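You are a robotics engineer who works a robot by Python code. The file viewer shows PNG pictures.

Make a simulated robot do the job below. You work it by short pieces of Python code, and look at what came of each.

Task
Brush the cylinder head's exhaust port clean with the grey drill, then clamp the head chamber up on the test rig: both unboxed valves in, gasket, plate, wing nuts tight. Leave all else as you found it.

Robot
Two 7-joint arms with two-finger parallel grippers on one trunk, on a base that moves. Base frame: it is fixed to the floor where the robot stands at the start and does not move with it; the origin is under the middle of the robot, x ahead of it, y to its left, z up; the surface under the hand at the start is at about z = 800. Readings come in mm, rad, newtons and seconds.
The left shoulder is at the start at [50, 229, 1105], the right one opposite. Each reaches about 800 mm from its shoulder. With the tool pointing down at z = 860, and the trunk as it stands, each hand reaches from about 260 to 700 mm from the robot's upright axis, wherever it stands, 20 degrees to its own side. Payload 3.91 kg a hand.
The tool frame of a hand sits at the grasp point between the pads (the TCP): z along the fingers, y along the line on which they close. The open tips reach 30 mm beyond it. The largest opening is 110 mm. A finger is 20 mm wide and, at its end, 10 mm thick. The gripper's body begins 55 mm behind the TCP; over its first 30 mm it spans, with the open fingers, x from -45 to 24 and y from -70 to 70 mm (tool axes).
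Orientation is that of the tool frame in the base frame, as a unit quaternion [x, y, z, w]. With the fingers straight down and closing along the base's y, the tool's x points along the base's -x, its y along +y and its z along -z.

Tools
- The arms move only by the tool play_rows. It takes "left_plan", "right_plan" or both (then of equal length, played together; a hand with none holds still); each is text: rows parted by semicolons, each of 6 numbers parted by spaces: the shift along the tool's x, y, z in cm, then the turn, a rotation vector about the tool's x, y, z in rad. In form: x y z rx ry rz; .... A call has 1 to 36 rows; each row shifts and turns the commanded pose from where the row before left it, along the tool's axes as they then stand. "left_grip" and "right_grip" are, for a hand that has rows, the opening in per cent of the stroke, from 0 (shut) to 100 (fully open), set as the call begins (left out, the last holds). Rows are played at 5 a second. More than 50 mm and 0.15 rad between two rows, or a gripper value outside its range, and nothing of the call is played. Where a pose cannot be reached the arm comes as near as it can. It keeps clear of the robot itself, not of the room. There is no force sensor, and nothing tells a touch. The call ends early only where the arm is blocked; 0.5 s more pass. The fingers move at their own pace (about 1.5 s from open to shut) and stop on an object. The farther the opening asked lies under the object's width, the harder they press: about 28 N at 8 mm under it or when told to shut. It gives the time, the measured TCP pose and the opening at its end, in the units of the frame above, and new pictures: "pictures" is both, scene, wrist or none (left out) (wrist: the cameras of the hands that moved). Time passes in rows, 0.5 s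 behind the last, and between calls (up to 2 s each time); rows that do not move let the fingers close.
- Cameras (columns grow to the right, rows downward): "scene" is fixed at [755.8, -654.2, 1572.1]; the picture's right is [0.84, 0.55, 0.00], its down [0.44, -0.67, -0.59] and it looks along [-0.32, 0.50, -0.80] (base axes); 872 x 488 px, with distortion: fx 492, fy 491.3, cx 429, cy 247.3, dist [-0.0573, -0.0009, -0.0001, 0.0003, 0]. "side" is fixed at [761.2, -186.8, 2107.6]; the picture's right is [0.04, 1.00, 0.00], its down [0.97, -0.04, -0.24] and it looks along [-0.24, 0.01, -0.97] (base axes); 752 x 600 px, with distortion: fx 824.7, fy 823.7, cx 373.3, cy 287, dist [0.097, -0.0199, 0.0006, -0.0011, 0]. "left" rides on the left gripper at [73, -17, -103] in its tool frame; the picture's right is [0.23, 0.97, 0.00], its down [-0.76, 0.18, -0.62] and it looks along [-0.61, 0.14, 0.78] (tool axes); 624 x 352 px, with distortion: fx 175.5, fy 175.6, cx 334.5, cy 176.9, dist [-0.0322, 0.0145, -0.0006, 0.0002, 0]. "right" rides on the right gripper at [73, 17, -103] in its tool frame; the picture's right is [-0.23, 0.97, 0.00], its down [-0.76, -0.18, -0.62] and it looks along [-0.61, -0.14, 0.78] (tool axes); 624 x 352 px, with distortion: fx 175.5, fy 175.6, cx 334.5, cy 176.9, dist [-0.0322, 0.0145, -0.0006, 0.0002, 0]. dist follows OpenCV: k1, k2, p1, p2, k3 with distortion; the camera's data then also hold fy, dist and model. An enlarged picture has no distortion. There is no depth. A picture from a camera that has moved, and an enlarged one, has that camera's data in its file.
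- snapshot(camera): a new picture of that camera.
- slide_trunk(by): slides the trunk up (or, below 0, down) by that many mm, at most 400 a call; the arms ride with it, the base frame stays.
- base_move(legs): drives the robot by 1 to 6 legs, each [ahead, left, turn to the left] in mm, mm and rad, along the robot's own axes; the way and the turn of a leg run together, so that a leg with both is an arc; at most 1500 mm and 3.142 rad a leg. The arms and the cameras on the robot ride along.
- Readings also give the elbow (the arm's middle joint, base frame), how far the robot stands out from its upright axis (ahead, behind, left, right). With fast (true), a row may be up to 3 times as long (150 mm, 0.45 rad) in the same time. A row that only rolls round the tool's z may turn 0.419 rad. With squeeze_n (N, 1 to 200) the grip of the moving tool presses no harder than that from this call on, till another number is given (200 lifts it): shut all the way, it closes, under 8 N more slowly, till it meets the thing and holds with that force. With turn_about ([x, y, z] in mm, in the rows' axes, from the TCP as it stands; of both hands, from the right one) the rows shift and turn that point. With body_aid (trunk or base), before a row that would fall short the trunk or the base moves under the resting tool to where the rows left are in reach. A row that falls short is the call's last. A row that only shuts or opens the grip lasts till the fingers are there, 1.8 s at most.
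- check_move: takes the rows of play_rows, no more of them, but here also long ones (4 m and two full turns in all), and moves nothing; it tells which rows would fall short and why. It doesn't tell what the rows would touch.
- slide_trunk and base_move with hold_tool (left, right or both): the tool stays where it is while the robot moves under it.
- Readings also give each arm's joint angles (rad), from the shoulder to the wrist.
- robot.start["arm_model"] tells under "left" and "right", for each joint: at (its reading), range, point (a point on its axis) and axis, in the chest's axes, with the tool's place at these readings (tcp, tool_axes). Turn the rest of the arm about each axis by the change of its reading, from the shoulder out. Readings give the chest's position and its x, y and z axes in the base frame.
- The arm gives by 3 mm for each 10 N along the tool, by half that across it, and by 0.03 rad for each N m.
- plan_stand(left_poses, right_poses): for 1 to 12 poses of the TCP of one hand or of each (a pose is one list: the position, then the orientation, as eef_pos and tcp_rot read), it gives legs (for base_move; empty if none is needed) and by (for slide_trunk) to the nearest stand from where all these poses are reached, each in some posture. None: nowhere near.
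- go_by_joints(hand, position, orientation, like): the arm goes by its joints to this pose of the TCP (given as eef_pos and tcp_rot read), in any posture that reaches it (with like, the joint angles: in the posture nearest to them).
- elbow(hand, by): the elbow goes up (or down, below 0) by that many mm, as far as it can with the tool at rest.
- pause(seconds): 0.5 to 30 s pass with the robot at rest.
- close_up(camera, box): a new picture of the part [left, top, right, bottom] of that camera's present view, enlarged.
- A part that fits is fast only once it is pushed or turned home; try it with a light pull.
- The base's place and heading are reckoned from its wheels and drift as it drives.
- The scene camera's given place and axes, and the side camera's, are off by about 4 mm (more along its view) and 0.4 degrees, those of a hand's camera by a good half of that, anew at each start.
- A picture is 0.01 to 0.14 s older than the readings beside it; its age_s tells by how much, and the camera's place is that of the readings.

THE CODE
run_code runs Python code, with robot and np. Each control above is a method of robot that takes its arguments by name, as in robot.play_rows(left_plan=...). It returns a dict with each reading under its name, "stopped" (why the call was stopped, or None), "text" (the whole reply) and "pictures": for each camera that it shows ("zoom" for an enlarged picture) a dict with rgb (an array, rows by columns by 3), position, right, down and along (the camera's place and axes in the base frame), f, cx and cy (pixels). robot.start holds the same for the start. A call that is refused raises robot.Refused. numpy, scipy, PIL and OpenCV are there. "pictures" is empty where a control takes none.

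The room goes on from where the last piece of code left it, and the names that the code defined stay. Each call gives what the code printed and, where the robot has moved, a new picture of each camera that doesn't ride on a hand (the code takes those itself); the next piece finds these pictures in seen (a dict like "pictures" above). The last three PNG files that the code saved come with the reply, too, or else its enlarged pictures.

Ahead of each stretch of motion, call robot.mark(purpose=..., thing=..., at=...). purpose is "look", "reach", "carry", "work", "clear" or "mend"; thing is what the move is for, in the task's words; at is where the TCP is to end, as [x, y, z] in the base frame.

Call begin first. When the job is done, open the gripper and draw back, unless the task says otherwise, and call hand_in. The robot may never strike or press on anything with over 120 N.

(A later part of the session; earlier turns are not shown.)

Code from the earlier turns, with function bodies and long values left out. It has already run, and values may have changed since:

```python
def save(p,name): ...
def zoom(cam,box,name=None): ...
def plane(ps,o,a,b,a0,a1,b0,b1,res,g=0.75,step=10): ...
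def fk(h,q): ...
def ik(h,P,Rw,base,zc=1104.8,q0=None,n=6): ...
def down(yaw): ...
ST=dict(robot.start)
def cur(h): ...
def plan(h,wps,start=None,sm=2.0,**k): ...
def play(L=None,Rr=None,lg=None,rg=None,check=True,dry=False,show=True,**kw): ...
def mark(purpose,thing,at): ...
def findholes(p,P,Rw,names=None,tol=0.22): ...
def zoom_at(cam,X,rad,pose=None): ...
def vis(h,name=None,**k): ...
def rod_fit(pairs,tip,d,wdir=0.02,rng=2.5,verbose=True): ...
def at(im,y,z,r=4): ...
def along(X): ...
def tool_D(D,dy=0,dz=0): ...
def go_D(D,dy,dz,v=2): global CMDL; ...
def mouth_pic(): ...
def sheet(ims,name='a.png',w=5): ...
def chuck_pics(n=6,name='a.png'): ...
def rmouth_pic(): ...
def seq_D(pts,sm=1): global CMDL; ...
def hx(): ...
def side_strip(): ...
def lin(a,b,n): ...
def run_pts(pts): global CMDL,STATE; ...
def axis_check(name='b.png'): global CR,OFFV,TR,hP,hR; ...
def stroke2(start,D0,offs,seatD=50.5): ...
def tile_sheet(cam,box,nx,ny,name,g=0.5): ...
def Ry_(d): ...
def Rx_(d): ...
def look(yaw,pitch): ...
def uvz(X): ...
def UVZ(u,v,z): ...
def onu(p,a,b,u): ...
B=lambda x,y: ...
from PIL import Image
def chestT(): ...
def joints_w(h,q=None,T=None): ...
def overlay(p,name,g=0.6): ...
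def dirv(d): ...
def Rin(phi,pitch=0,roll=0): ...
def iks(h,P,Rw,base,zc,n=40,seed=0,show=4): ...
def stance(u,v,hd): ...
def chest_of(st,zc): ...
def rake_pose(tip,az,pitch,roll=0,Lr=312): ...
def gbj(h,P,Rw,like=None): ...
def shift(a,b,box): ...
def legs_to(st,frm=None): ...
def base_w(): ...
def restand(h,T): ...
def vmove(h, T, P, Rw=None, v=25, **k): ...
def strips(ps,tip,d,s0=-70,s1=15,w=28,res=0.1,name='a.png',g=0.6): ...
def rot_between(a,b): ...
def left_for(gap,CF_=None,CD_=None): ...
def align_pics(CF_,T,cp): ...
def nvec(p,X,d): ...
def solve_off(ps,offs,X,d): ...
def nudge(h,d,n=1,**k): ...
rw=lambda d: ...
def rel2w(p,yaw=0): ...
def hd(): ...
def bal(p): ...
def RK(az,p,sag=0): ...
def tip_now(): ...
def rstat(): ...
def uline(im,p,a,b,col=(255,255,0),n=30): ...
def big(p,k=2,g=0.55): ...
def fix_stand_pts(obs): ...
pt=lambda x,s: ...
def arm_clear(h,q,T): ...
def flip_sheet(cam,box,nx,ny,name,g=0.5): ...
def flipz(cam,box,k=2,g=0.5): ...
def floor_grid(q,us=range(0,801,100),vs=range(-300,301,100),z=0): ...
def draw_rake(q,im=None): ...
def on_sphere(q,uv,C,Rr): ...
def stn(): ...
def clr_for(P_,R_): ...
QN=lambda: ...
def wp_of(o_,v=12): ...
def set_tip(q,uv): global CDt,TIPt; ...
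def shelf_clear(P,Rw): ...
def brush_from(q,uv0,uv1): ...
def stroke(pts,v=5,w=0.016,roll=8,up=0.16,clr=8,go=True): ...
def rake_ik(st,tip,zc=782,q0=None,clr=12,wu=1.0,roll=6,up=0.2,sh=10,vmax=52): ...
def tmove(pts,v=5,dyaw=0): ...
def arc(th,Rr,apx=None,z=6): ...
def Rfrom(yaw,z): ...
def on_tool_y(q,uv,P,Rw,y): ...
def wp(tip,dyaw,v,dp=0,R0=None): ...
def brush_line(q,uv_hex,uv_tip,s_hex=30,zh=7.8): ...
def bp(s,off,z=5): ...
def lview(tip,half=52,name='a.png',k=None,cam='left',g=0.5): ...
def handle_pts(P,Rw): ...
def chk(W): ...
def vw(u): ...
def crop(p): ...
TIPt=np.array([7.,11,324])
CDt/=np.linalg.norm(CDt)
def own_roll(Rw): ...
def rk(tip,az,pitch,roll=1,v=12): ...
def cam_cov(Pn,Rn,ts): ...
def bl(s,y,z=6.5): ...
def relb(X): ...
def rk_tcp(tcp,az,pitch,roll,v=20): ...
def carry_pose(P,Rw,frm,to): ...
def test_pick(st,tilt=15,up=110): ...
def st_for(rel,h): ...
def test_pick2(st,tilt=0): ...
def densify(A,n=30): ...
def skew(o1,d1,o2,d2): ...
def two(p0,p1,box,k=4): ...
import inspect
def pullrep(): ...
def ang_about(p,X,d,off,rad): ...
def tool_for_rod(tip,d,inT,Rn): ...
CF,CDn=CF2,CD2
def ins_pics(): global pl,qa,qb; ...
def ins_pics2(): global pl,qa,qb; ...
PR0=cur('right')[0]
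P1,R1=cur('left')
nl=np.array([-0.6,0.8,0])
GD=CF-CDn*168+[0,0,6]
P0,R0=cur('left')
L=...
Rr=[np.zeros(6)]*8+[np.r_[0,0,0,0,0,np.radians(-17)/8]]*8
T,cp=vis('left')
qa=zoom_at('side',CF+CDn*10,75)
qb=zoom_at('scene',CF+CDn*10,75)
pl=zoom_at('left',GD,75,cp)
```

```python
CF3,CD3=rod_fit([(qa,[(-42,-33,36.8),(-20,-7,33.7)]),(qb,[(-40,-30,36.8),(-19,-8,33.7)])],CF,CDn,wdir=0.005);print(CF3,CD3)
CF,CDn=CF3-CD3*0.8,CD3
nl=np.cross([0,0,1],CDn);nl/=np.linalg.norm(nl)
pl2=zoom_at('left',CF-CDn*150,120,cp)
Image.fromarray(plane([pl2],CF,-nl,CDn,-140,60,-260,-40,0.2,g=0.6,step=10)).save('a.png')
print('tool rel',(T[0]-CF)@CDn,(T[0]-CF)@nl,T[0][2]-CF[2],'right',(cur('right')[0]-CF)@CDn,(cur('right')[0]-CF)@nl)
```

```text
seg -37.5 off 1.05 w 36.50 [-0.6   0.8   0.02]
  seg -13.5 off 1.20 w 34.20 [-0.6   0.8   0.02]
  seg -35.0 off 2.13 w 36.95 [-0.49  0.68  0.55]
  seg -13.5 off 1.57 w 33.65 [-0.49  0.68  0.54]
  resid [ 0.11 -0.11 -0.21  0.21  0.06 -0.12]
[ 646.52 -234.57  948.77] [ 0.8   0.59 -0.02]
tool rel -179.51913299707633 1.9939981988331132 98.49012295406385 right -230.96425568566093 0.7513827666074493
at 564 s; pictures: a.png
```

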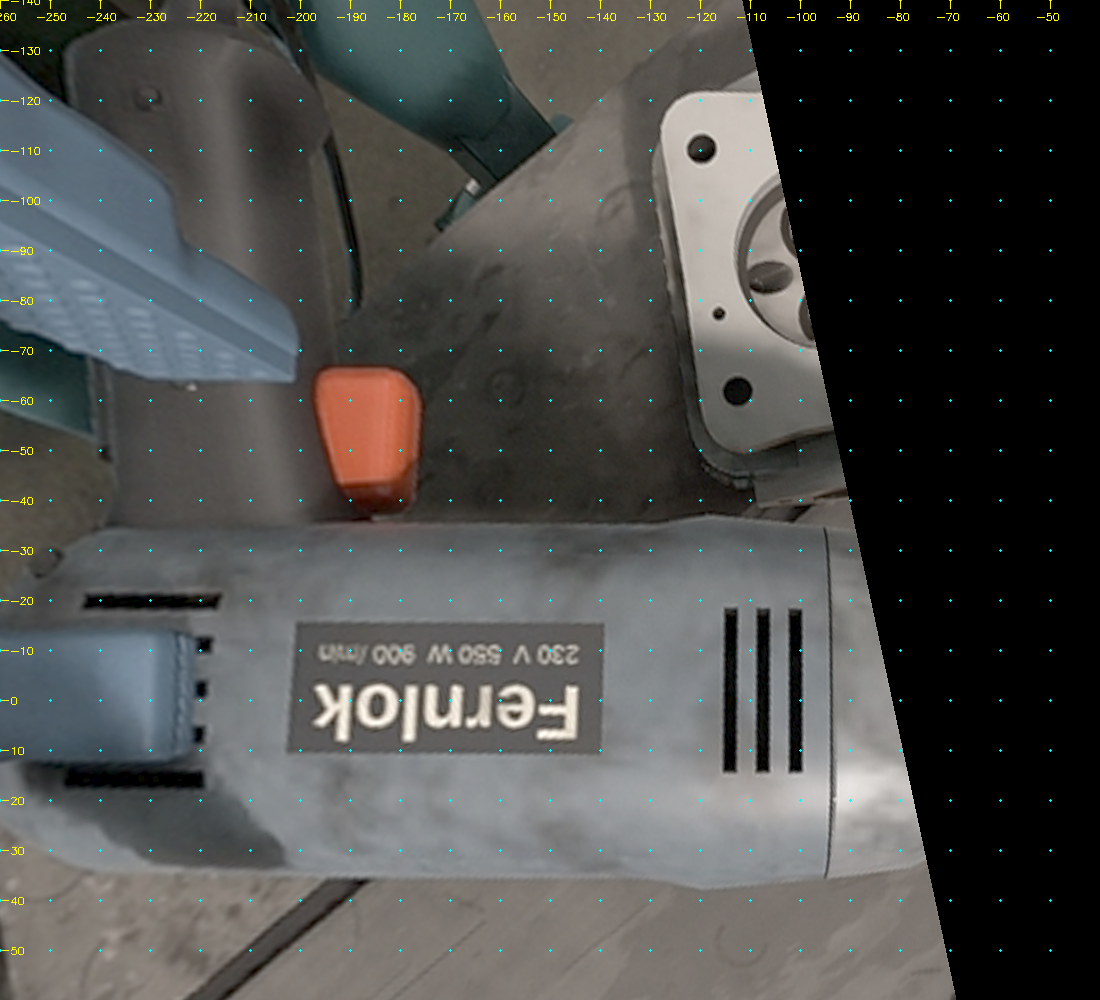

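```python
yD=np.degrees(np.arctan2(CDn[1],CDn[0]));print(yD)
GD=CF-CDn*162+[0,0,6];RGD=look(yD-180,np.degrees(np.arcsin(-CDn[2]))*1.0);print(GD,RGD[:,0],CDn)
mark('reach','grey drill',GD)
r=play(plan('left',[(GD+[0,0,62],RGD,25),(GD,RGD,22)],start=T),lg=86)
T,cp=vis('left')
pl2=zoom_at('left',CF-CDn*150,85,cp);save(big(pl2,2,0.7),'a.png')
print('tool rel',(T[0]-CF)@CDn,(T[0]-CF)@nl,T[0][2]-GD[2])
```

```text
36.461544627714424
[ 515.61 -331.3   957.78] [ 0.8   0.59 -0.02] [ 0.8   0.59 -0.02]
t 566.1 stopped: None
  left [ 513.94 -330.81  958.8 ] yaw -143.6 z [ -1.39  -0.89 -99.99] w 86.3 q [ 1.63  0.22 -1.51  1.56  1.64 -1.63 -1.03]
  right [ 459.05 -372.07  953.4 ] yaw -123.5 z [79.25 60.9   3.06] w 62.6 q [-0.14  0.39 -0.34  2.39  0.73 -0.51 -1.99]
left inliers 12 of 16 med 0.17 dpos [ 0.55 -0.67  0.99] drot mrad [5.68 0.24 1.84]
 tool by vision [ 514.47 -331.86  959.64] reading [ 513.94 -330.81  958.8 ] z [ -1.46  -0.72 -99.99]
tool rel -163.3944761739019 0.2346180328071649 1.857623973763225
at 566 s; pictures: scene, side, a.png
```

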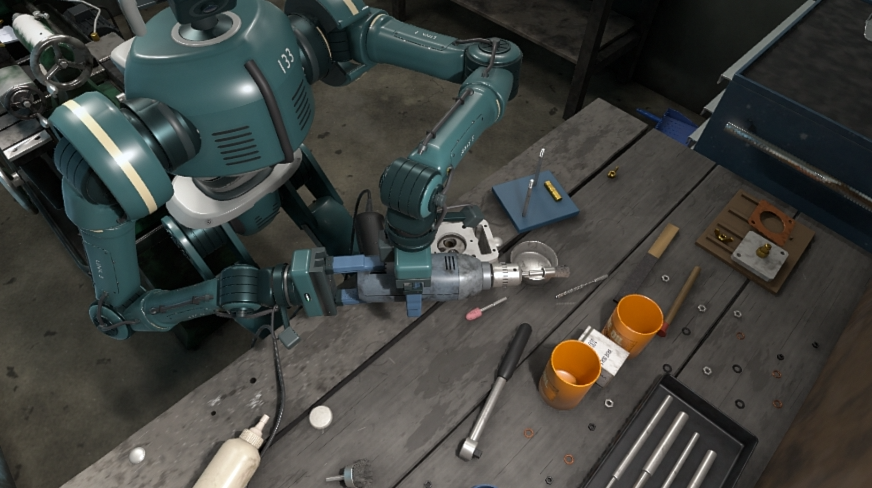

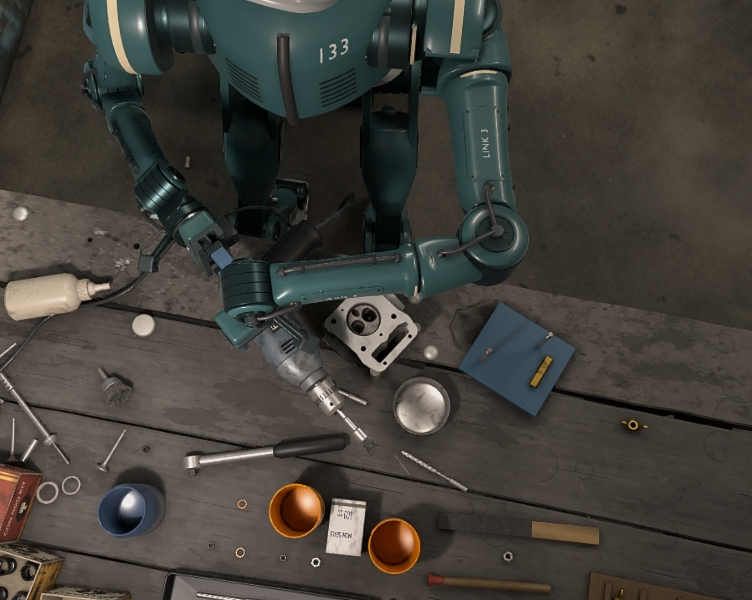

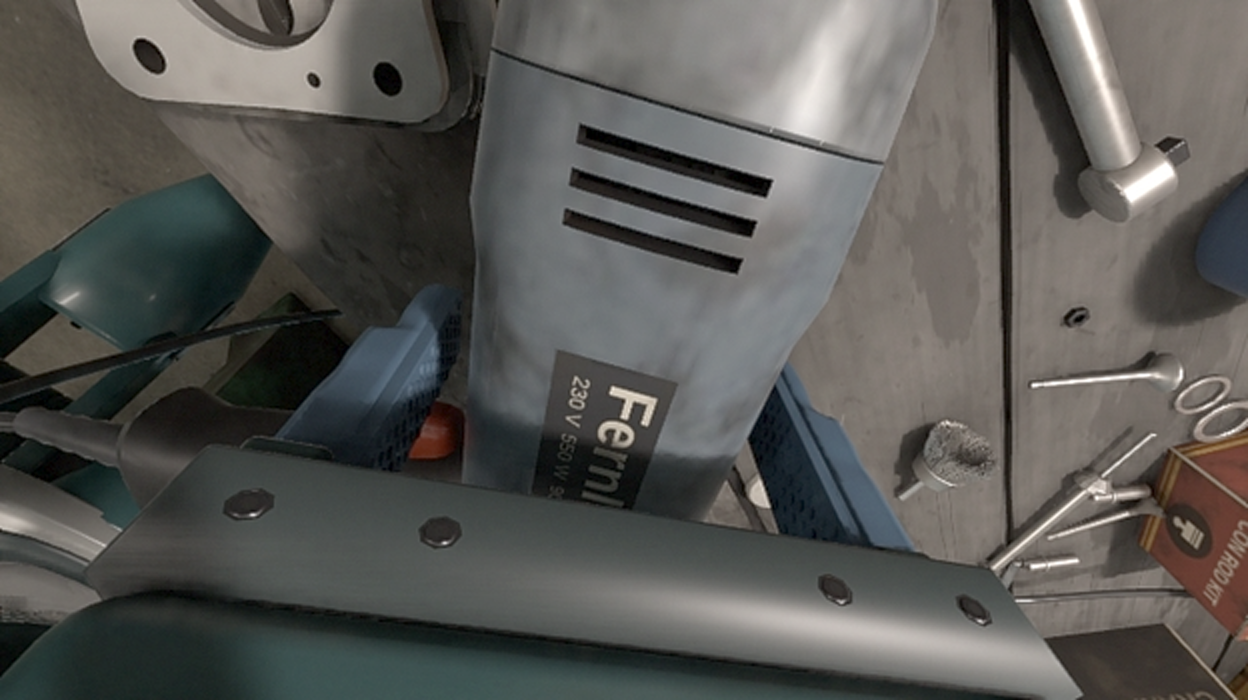

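```python
r=play([np.zeros(6)],lg=0,check=False,show=False);print(ST['left_gripper_width'])
assert 66<ST['left_gripper_width']<71
mark('clear','grey drill',cur('right')[0])
r=play([np.r_[0,0,-0.1,0,0,0]]*3,[np.zeros(6)]*3,rg=88,check=False)
qa=zoom_at('side',CF+CDn*10,75);qb=zoom_at('scene',CF+CDn*10,75)
strips([qa,qb],CF,CDn,-60,90,28,0.125,'a.png')
save(big(zoom_at('scene',CF-CDn*200,90),1.5,0.7),'b.png')
```

```text
68.8
t 569.3 stopped: None
  left [ 513.95 -331.21  956.1 ] yaw -143.5 z [ -0.88  -1.78 -99.98] w 68.9 q [ 1.63  0.22 -1.51  1.57  1.63 -1.63 -1.03]
  right [ 459.37 -372.96  954.4 ] yaw -115.0 z [79.17 60.92  4.58] w 87.7 q [-0.15  0.4  -0.35  2.39  0.74 -0.48 -1.99]
at 569 s; pictures: scene, side, a.png, b.png
```

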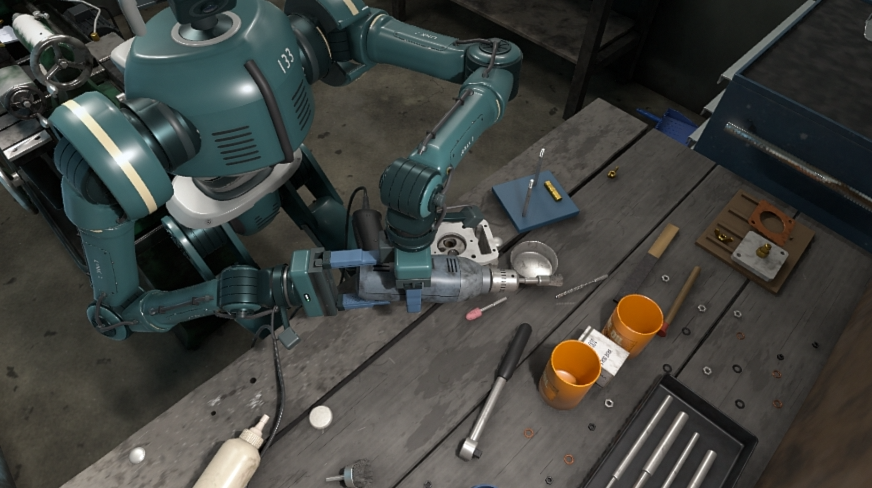

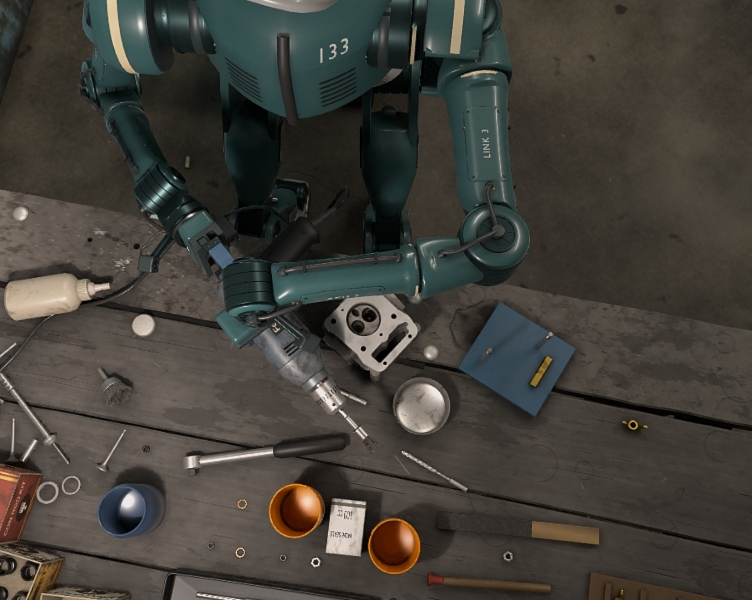

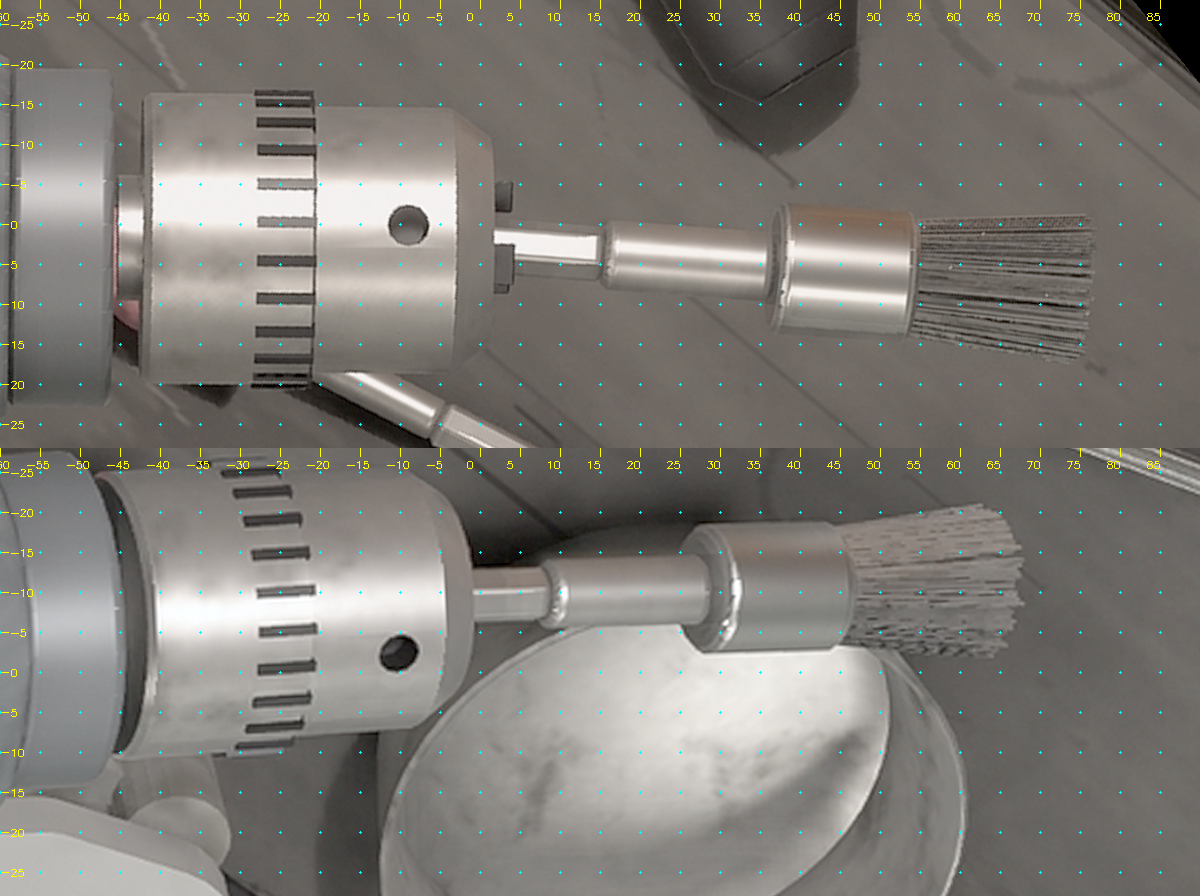

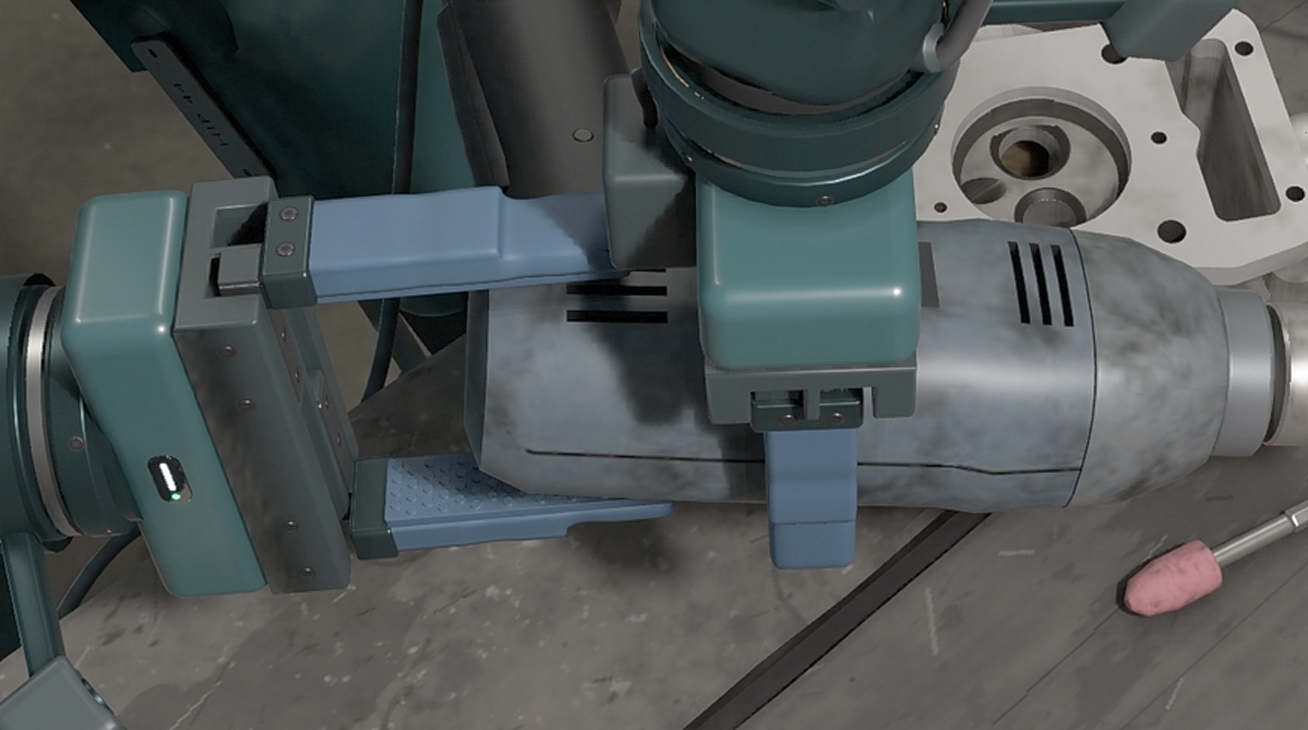

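```python
def drill_meas(CFg,CDg,name='a.png',show=True):
    global qa,qb
    qa=zoom_at('side',CFg+CDg*5,80);qb=zoom_at('scene',CFg+CDg*5,80)
    for it in range(2):
        CFg,CDg=rod_fit([(qa,[(-58,-49,42.5),(-42,-33,36.8),(-20,-7,33.7)]),(qb,[(-58,-50,42.5),(-40,-30,36.8),(-19,-8,33.7)])],CFg,CDg,wdir=0.02,verbose=False)
    strips([qa,qb],CFg,CDg,-70,90,28,0.14,name)
    print('face',CFg,'yaw %.1f pitch %.1f'%(np.degrees(np.arctan2(CDg[1],CDg[0])),np.degrees(np.arcsin(CDg[2]))));return CFg,CDg
g=CF+solve_off([qa,qb],[2.0,-9.7],CF,CDn);dg=g-(cur('left')[0]-[0,0,8]);dg/=np.linalg.norm(dg);print(g,dg)
CF4,CD4=drill_meas(g,dg)
pr=robot.snapshot(camera='right')['pictures']['right'];save(big(pr,2,0.7),'b.png')
pr=zoom('right',[180,60,460,220]);save(big(pr,2,0.7),'c.png')
```

```text
[ 644.06 -233.26  927.17] [ 0.79  0.6  -0.13]
face [ 643.83 -233.26  925.8 ] yaw 37.3 pitch -9.9
at 569 s; pictures: a.png, b.png, c.png
```

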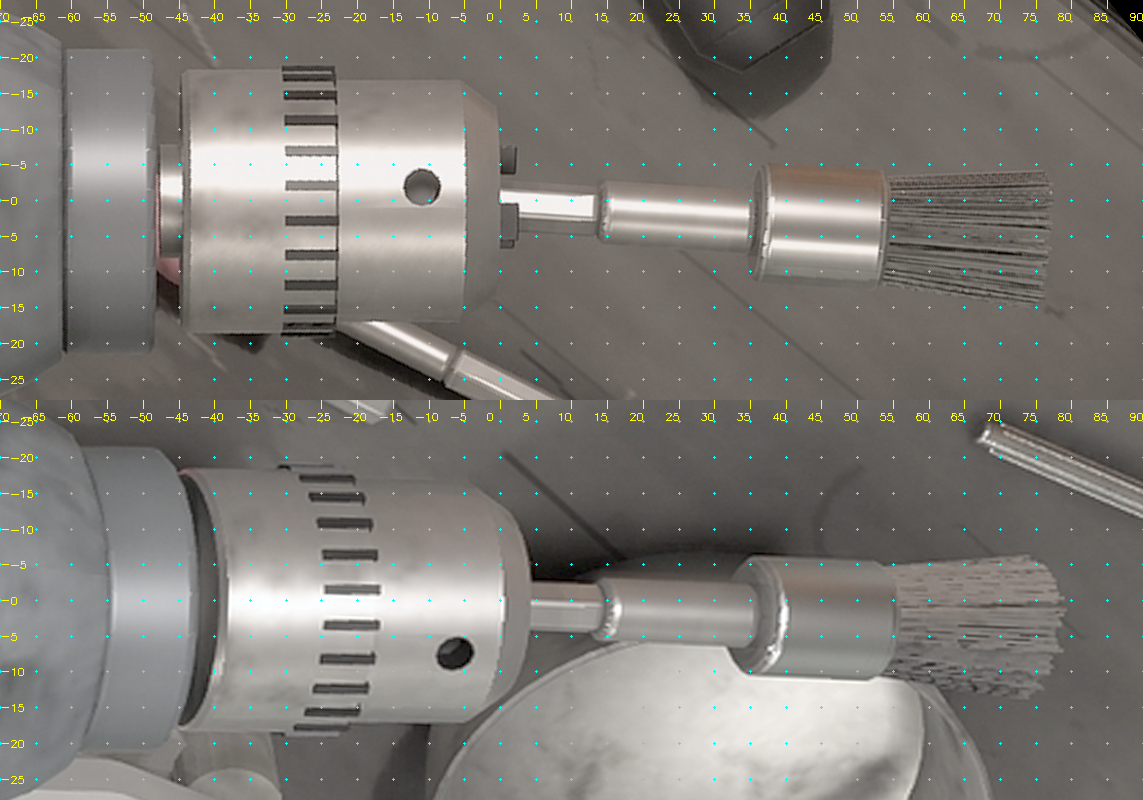

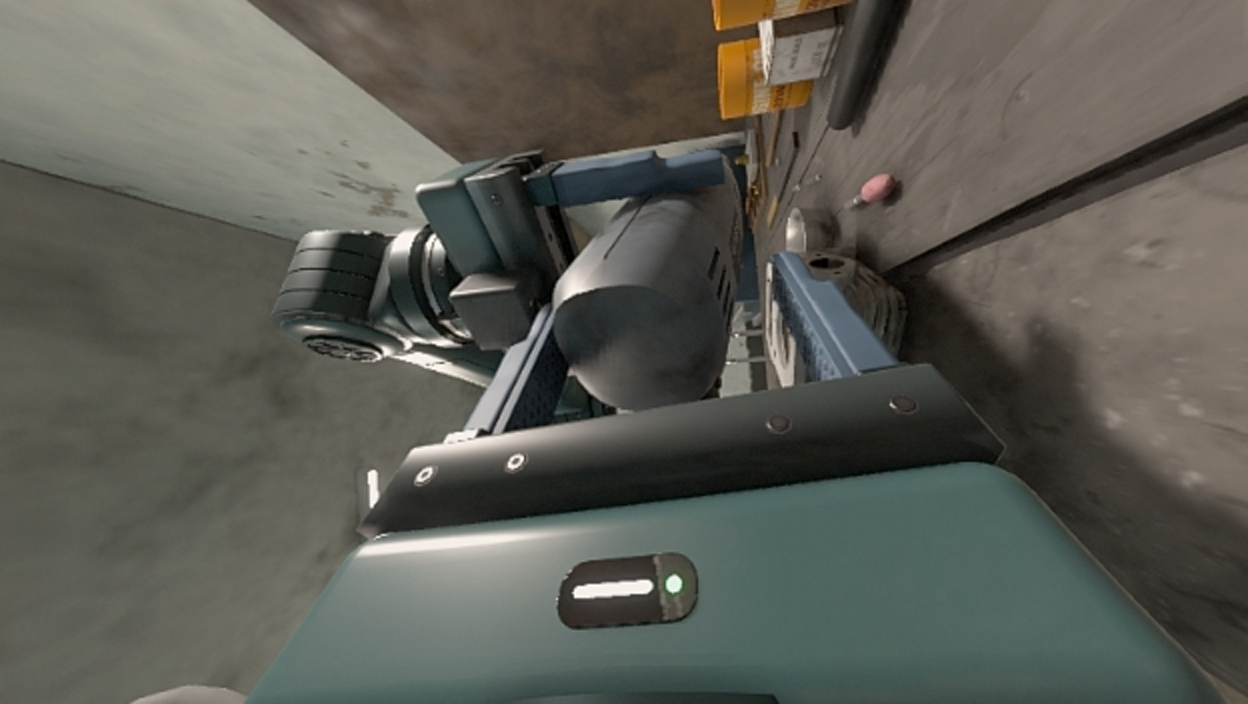

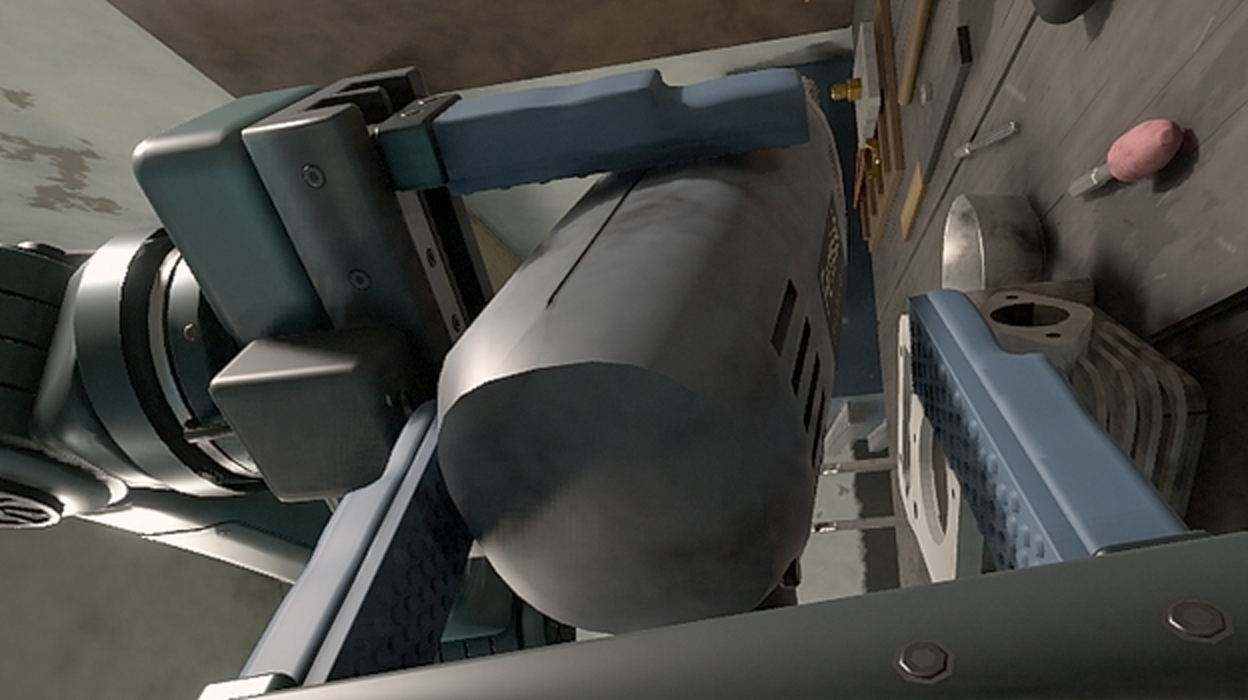

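```python
mark('mend','grey drill',cur('left')[0]+CDn*7)
r=play(None,[np.zeros(6)],rg=0,check=False,show=False);print(ST['right_gripper_width'])
assert 60<ST['right_gripper_width']<66
r=play([np.zeros(6),np.zeros(6),np.r_[0.35,0,0.15,0,0,0],np.r_[0.35,0,0.15,0,0,0]],lg=78,check=False)
CF4,CD4=drill_meas(CF-[0,0,3],CDn)
Pl=cur('left')[0];print('left rel',(Pl-CF4)@CD4,(Pl-CF4)@nl,(Pl-(CF4+CD4*((Pl-CF4)@CD4)))[2])
```

```text
63.9
t 571.9 stopped: None
  left [ 520.79 -327.79  958.2 ] yaw -143.7 z [ -1.33  -0.45 -99.99] w 78.0 q [ 1.63  0.22 -1.51  1.54  1.64 -1.64 -1.06]
  right [ 459.37 -373.36  948.2 ] yaw -143.5 z [79.46 60.72 -0.15] w 63.8 q [-0.14  0.38 -0.34  2.4   0.71 -0.55 -1.97]
face [ 644.83 -233.6   943.4 ] yaw 38.2 pitch 1.3
left rel -155.3354363592222 -2.036737099405864 18.42774572334531
at 572 s; pictures: scene, side, a.png
```

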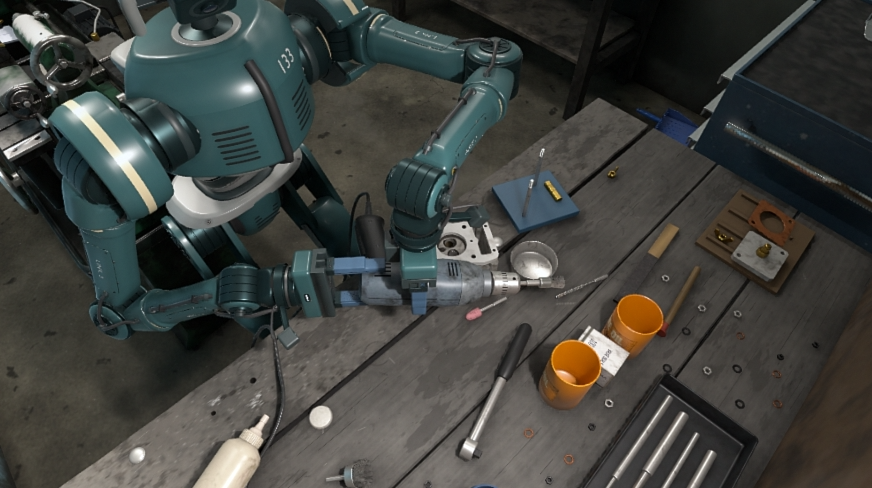

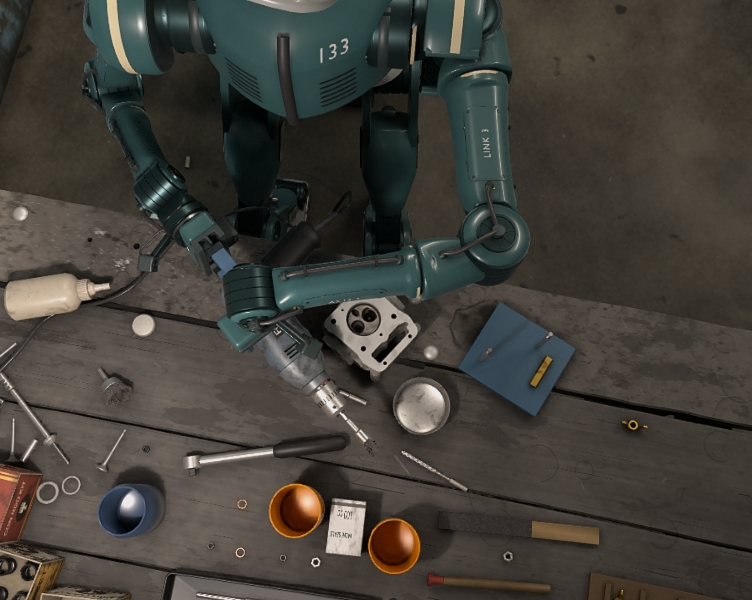

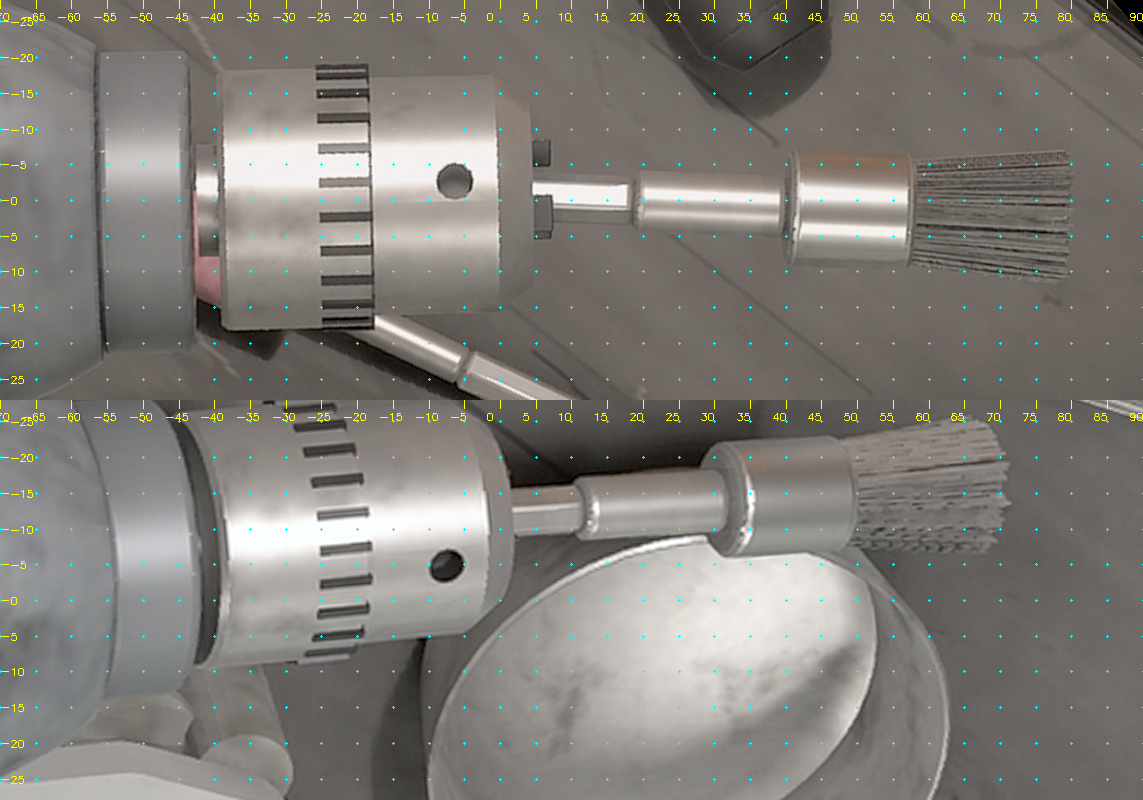

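```python
g=CF4+CD4*3+solve_off([qa,qb],[-0.6,-12.0],CF4,CD4);dg=dirv(37.3)*0.99+[0,0,-0.14];dg/=np.linalg.norm(dg);print(g,dg)
CF4,CD4=drill_meas(g,dg)
Pl=cur('left')[0];print('left rel',(Pl-CF4)@CD4,(Pl-CF4)@nl,(Pl-(CF4+CD4*((Pl-CF4)@CD4)))[2])
pr=zoom('right',[180,60,460,220]);save(big(pr,2,0.7),'c.png')
save(big(zoom_at('scene',CF-CDn*200,90),1.5,0.7),'b.png')
```

```text
[ 647.58 -231.39  921.  ] [ 0.79  0.6  -0.14]
face [ 647.77 -231.75  920.56] yaw 37.4 pitch -7.1
left rel -162.6461421309627 -1.7798417896541971 17.461666875985316
at 572 s; pictures: a.png, c.png, b.png
```

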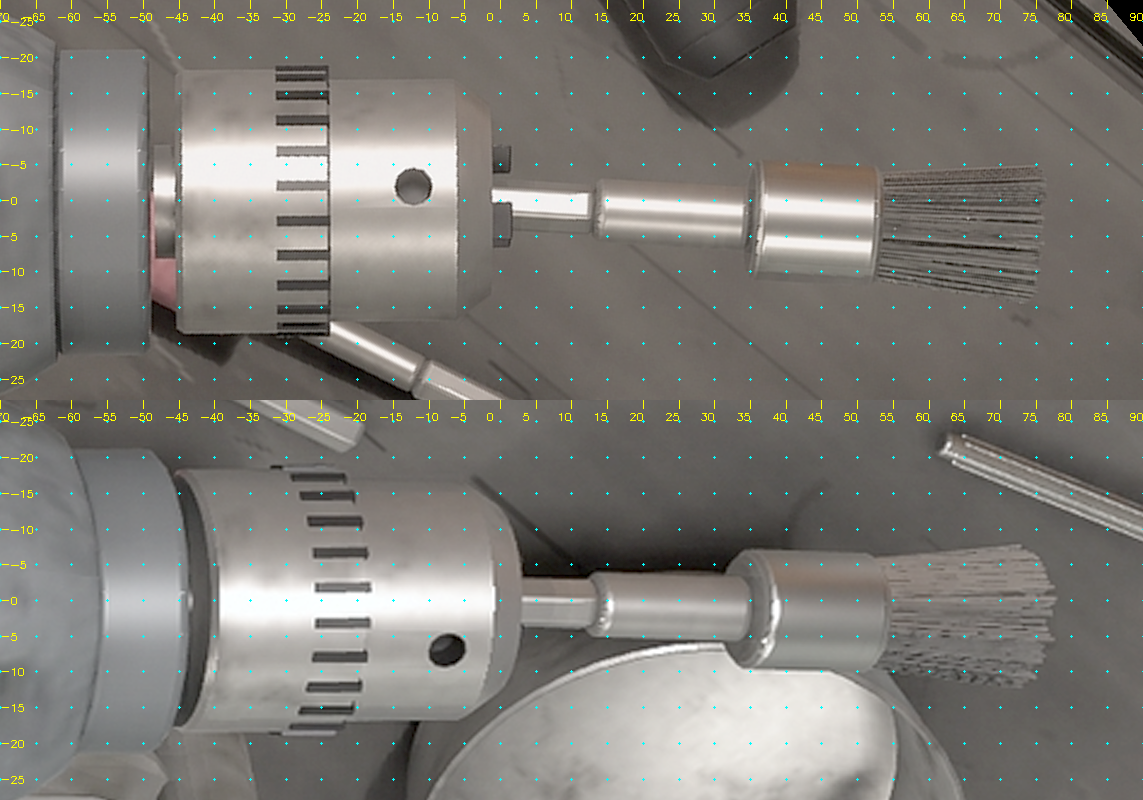

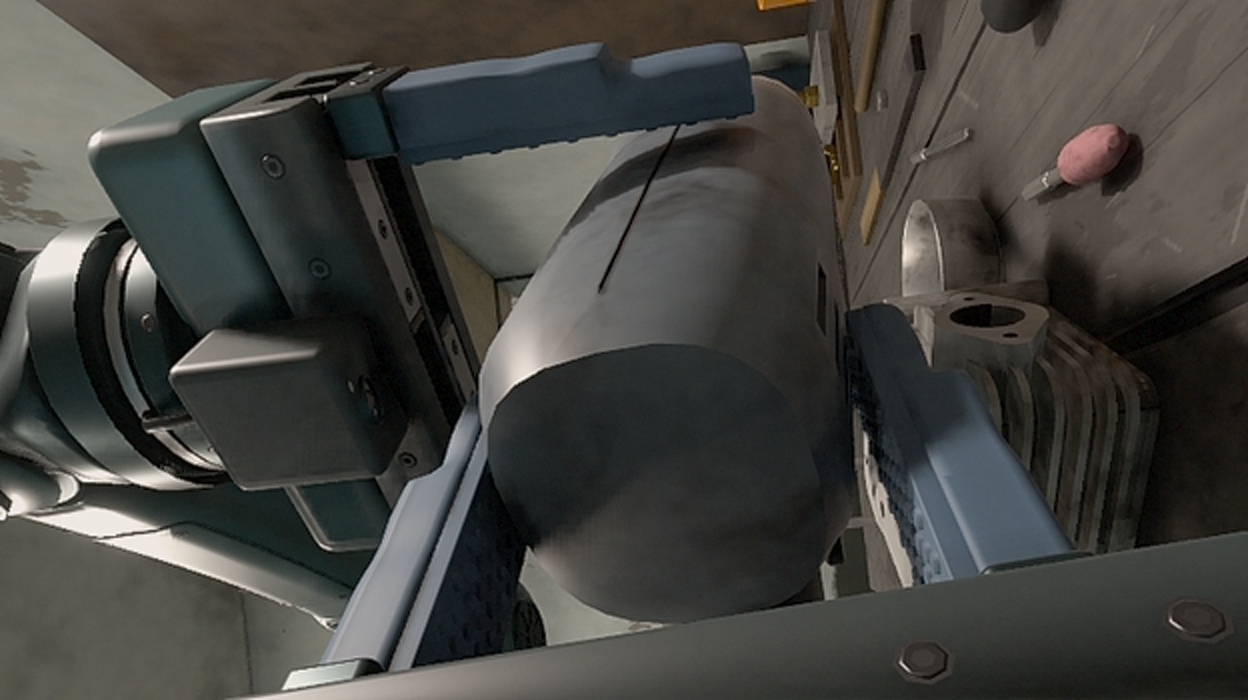

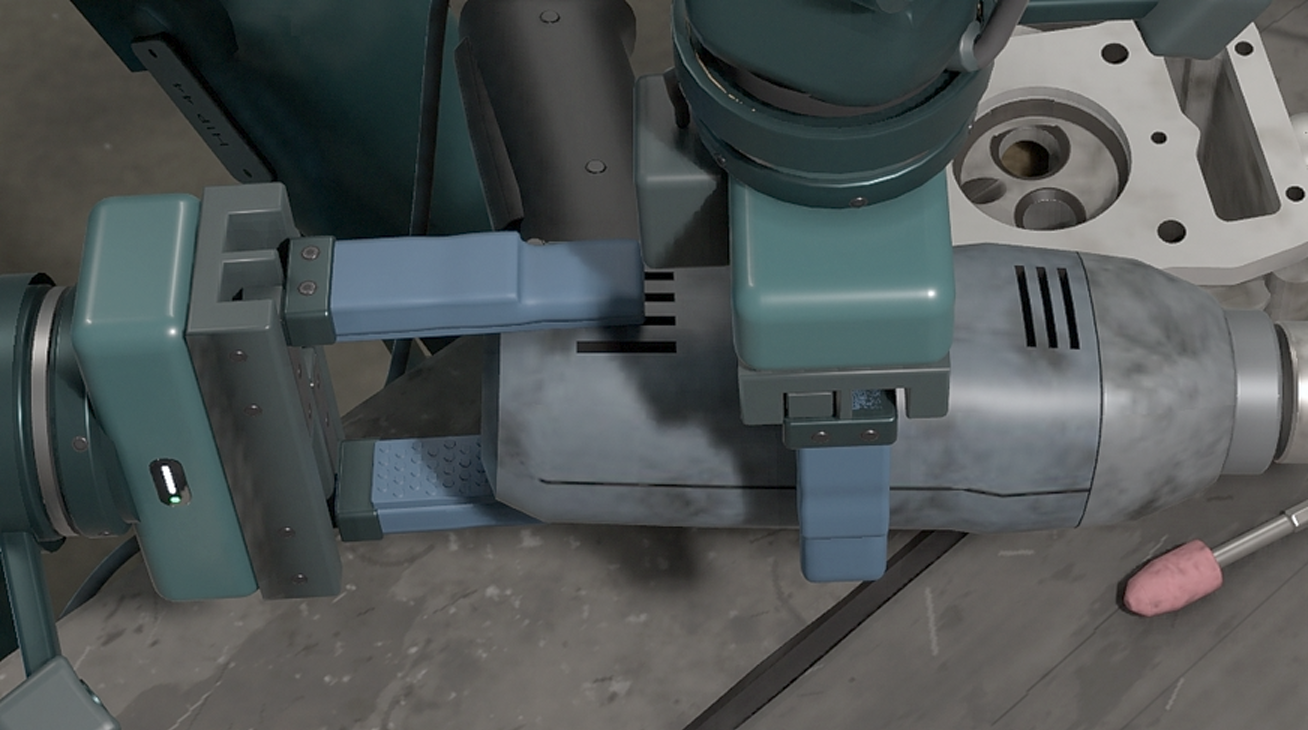

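```python
CF4=CF4-CD4*1.0
RGD=look(37.4-180,7.1);GD=CF4-CD4*156-RGD[:,2]*6;print(GD,RGD[:,0])
r=play(plan('left',[(GD+[0.5,-0.7,0],RGD,6)],sm=1.0),check=False,show=False)
r=play([np.zeros(6)],lg=0,check=False,show=False);print(ST['left_gripper_width'])
assert 66<ST['left_gripper_width']<71
mark('clear','grey drill',cur('right')[0])
r=play([np.r_[0,0,-0.2,0,0,0]]*3,[np.zeros(6)]*3,rg=92,check=False)
CF5,CD5=drill_meas(CF4,CD4)
Pl=cur('left')[0];print('left rel',(Pl-CF5)@CD5,(Pl-CF5)@nl,(Pl-(CF5+CD5*((Pl-CF5)@CD5)))[2])
pr=zoom('right',[180,60,460,220]);save(big(pr,2,0.7),'c.png')
```

```text
[ 524.6  -325.92  945.99] [ 0.79  0.6  -0.12]
69.6
t 575.1 stopped: None
  left [ 523.98 -326.73  946.8 ] yaw -142.8 z [-10.07  -8.14 -99.16] w 69.7 q [ 1.57  0.26 -1.48  1.52  1.68 -1.6  -1.1 ]
  right [ 460.06 -372.65  955.3 ] yaw -114.1 z [79.29 60.76  4.52] w 92.3 q [-0.15  0.39 -0.35  2.39  0.74 -0.49 -1.99]
face [ 642.09 -231.84  906.95] yaw 45.6 pitch -31.8
left rel -148.83768059524104 -6.123036598807264 -38.60675821819359
at 575 s; pictures: scene, side, a.png, c.png
```

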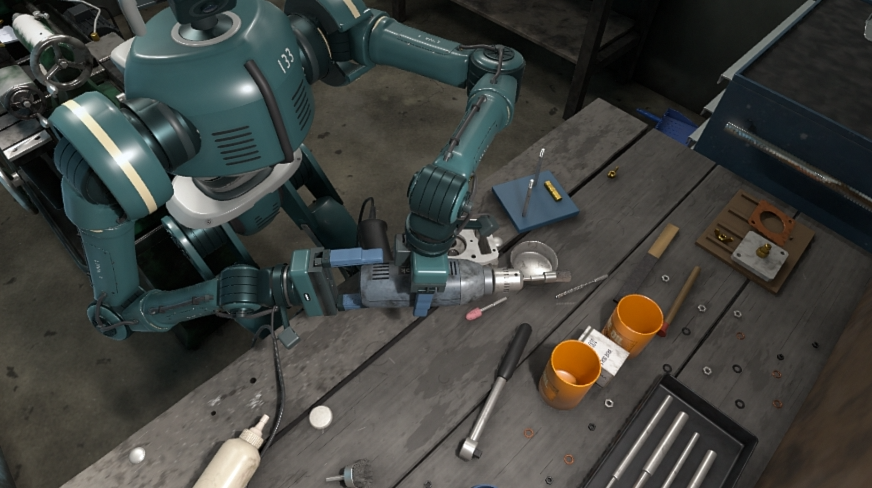

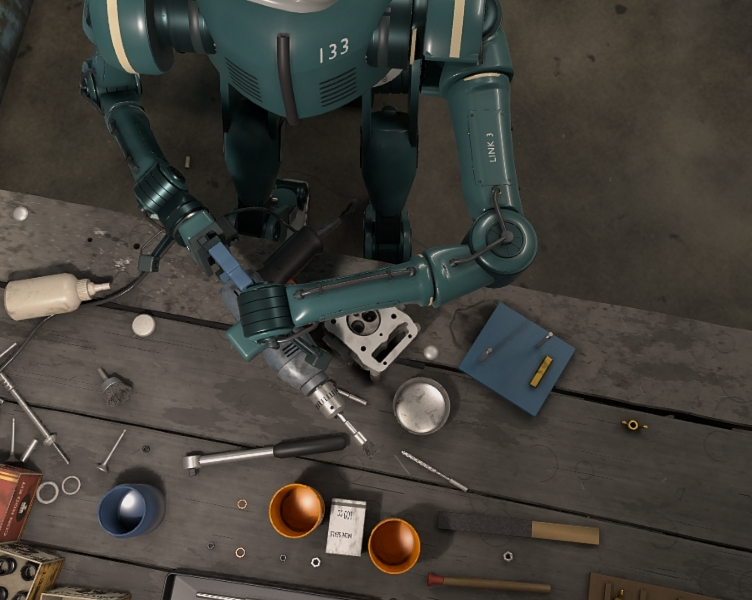

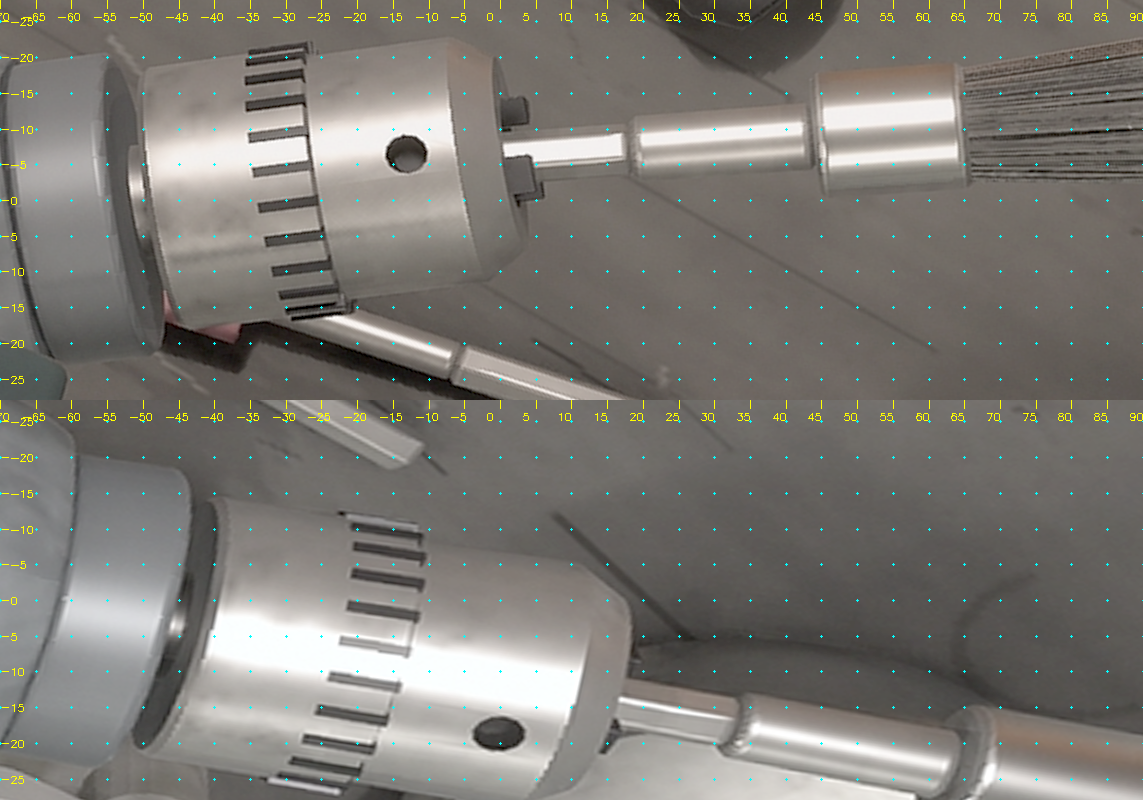

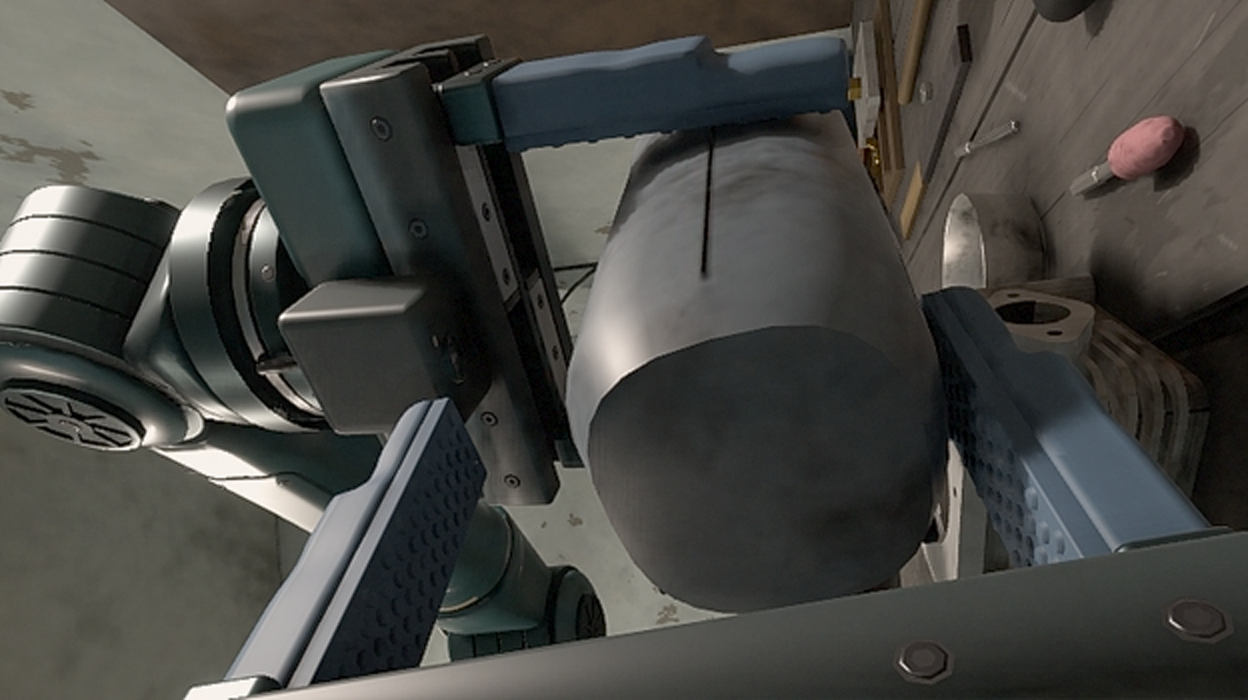

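```python
g=np.array([647,-233,938.]);dg=dirv(37.4)
CF5,CD5=drill_meas(g,dg,'a.png')
r=play(None,[np.zeros(6)],rg=106,check=False)
CF6,CD6=drill_meas(CF5,CD5,'b.png')
pr=zoom('right',[180,60,460,220]);save(big(pr,2,0.7),'c.png')
```

```text
face [ 644.81 -230.97  928.94] yaw 44.0 pitch -11.9
t 575.9 stopped: None
  left [ 525.27 -326.21  948.  ] yaw -142.7 z [-10.12  -8.58 -99.12] w 69.6 q [ 1.57  0.26 -1.47  1.52  1.68 -1.6  -1.1 ]
  right [ 459.64 -371.56  953.7 ] yaw -115.9 z [79.46 60.56  4.28] w 106.2 q [-0.15  0.39 -0.35  2.39  0.73 -0.49 -1.99]
face [ 641.25 -228.71  924.49] yaw 49.3 pitch -21.3
at 576 s; pictures: scene, side, a.png, b.png, c.png
```

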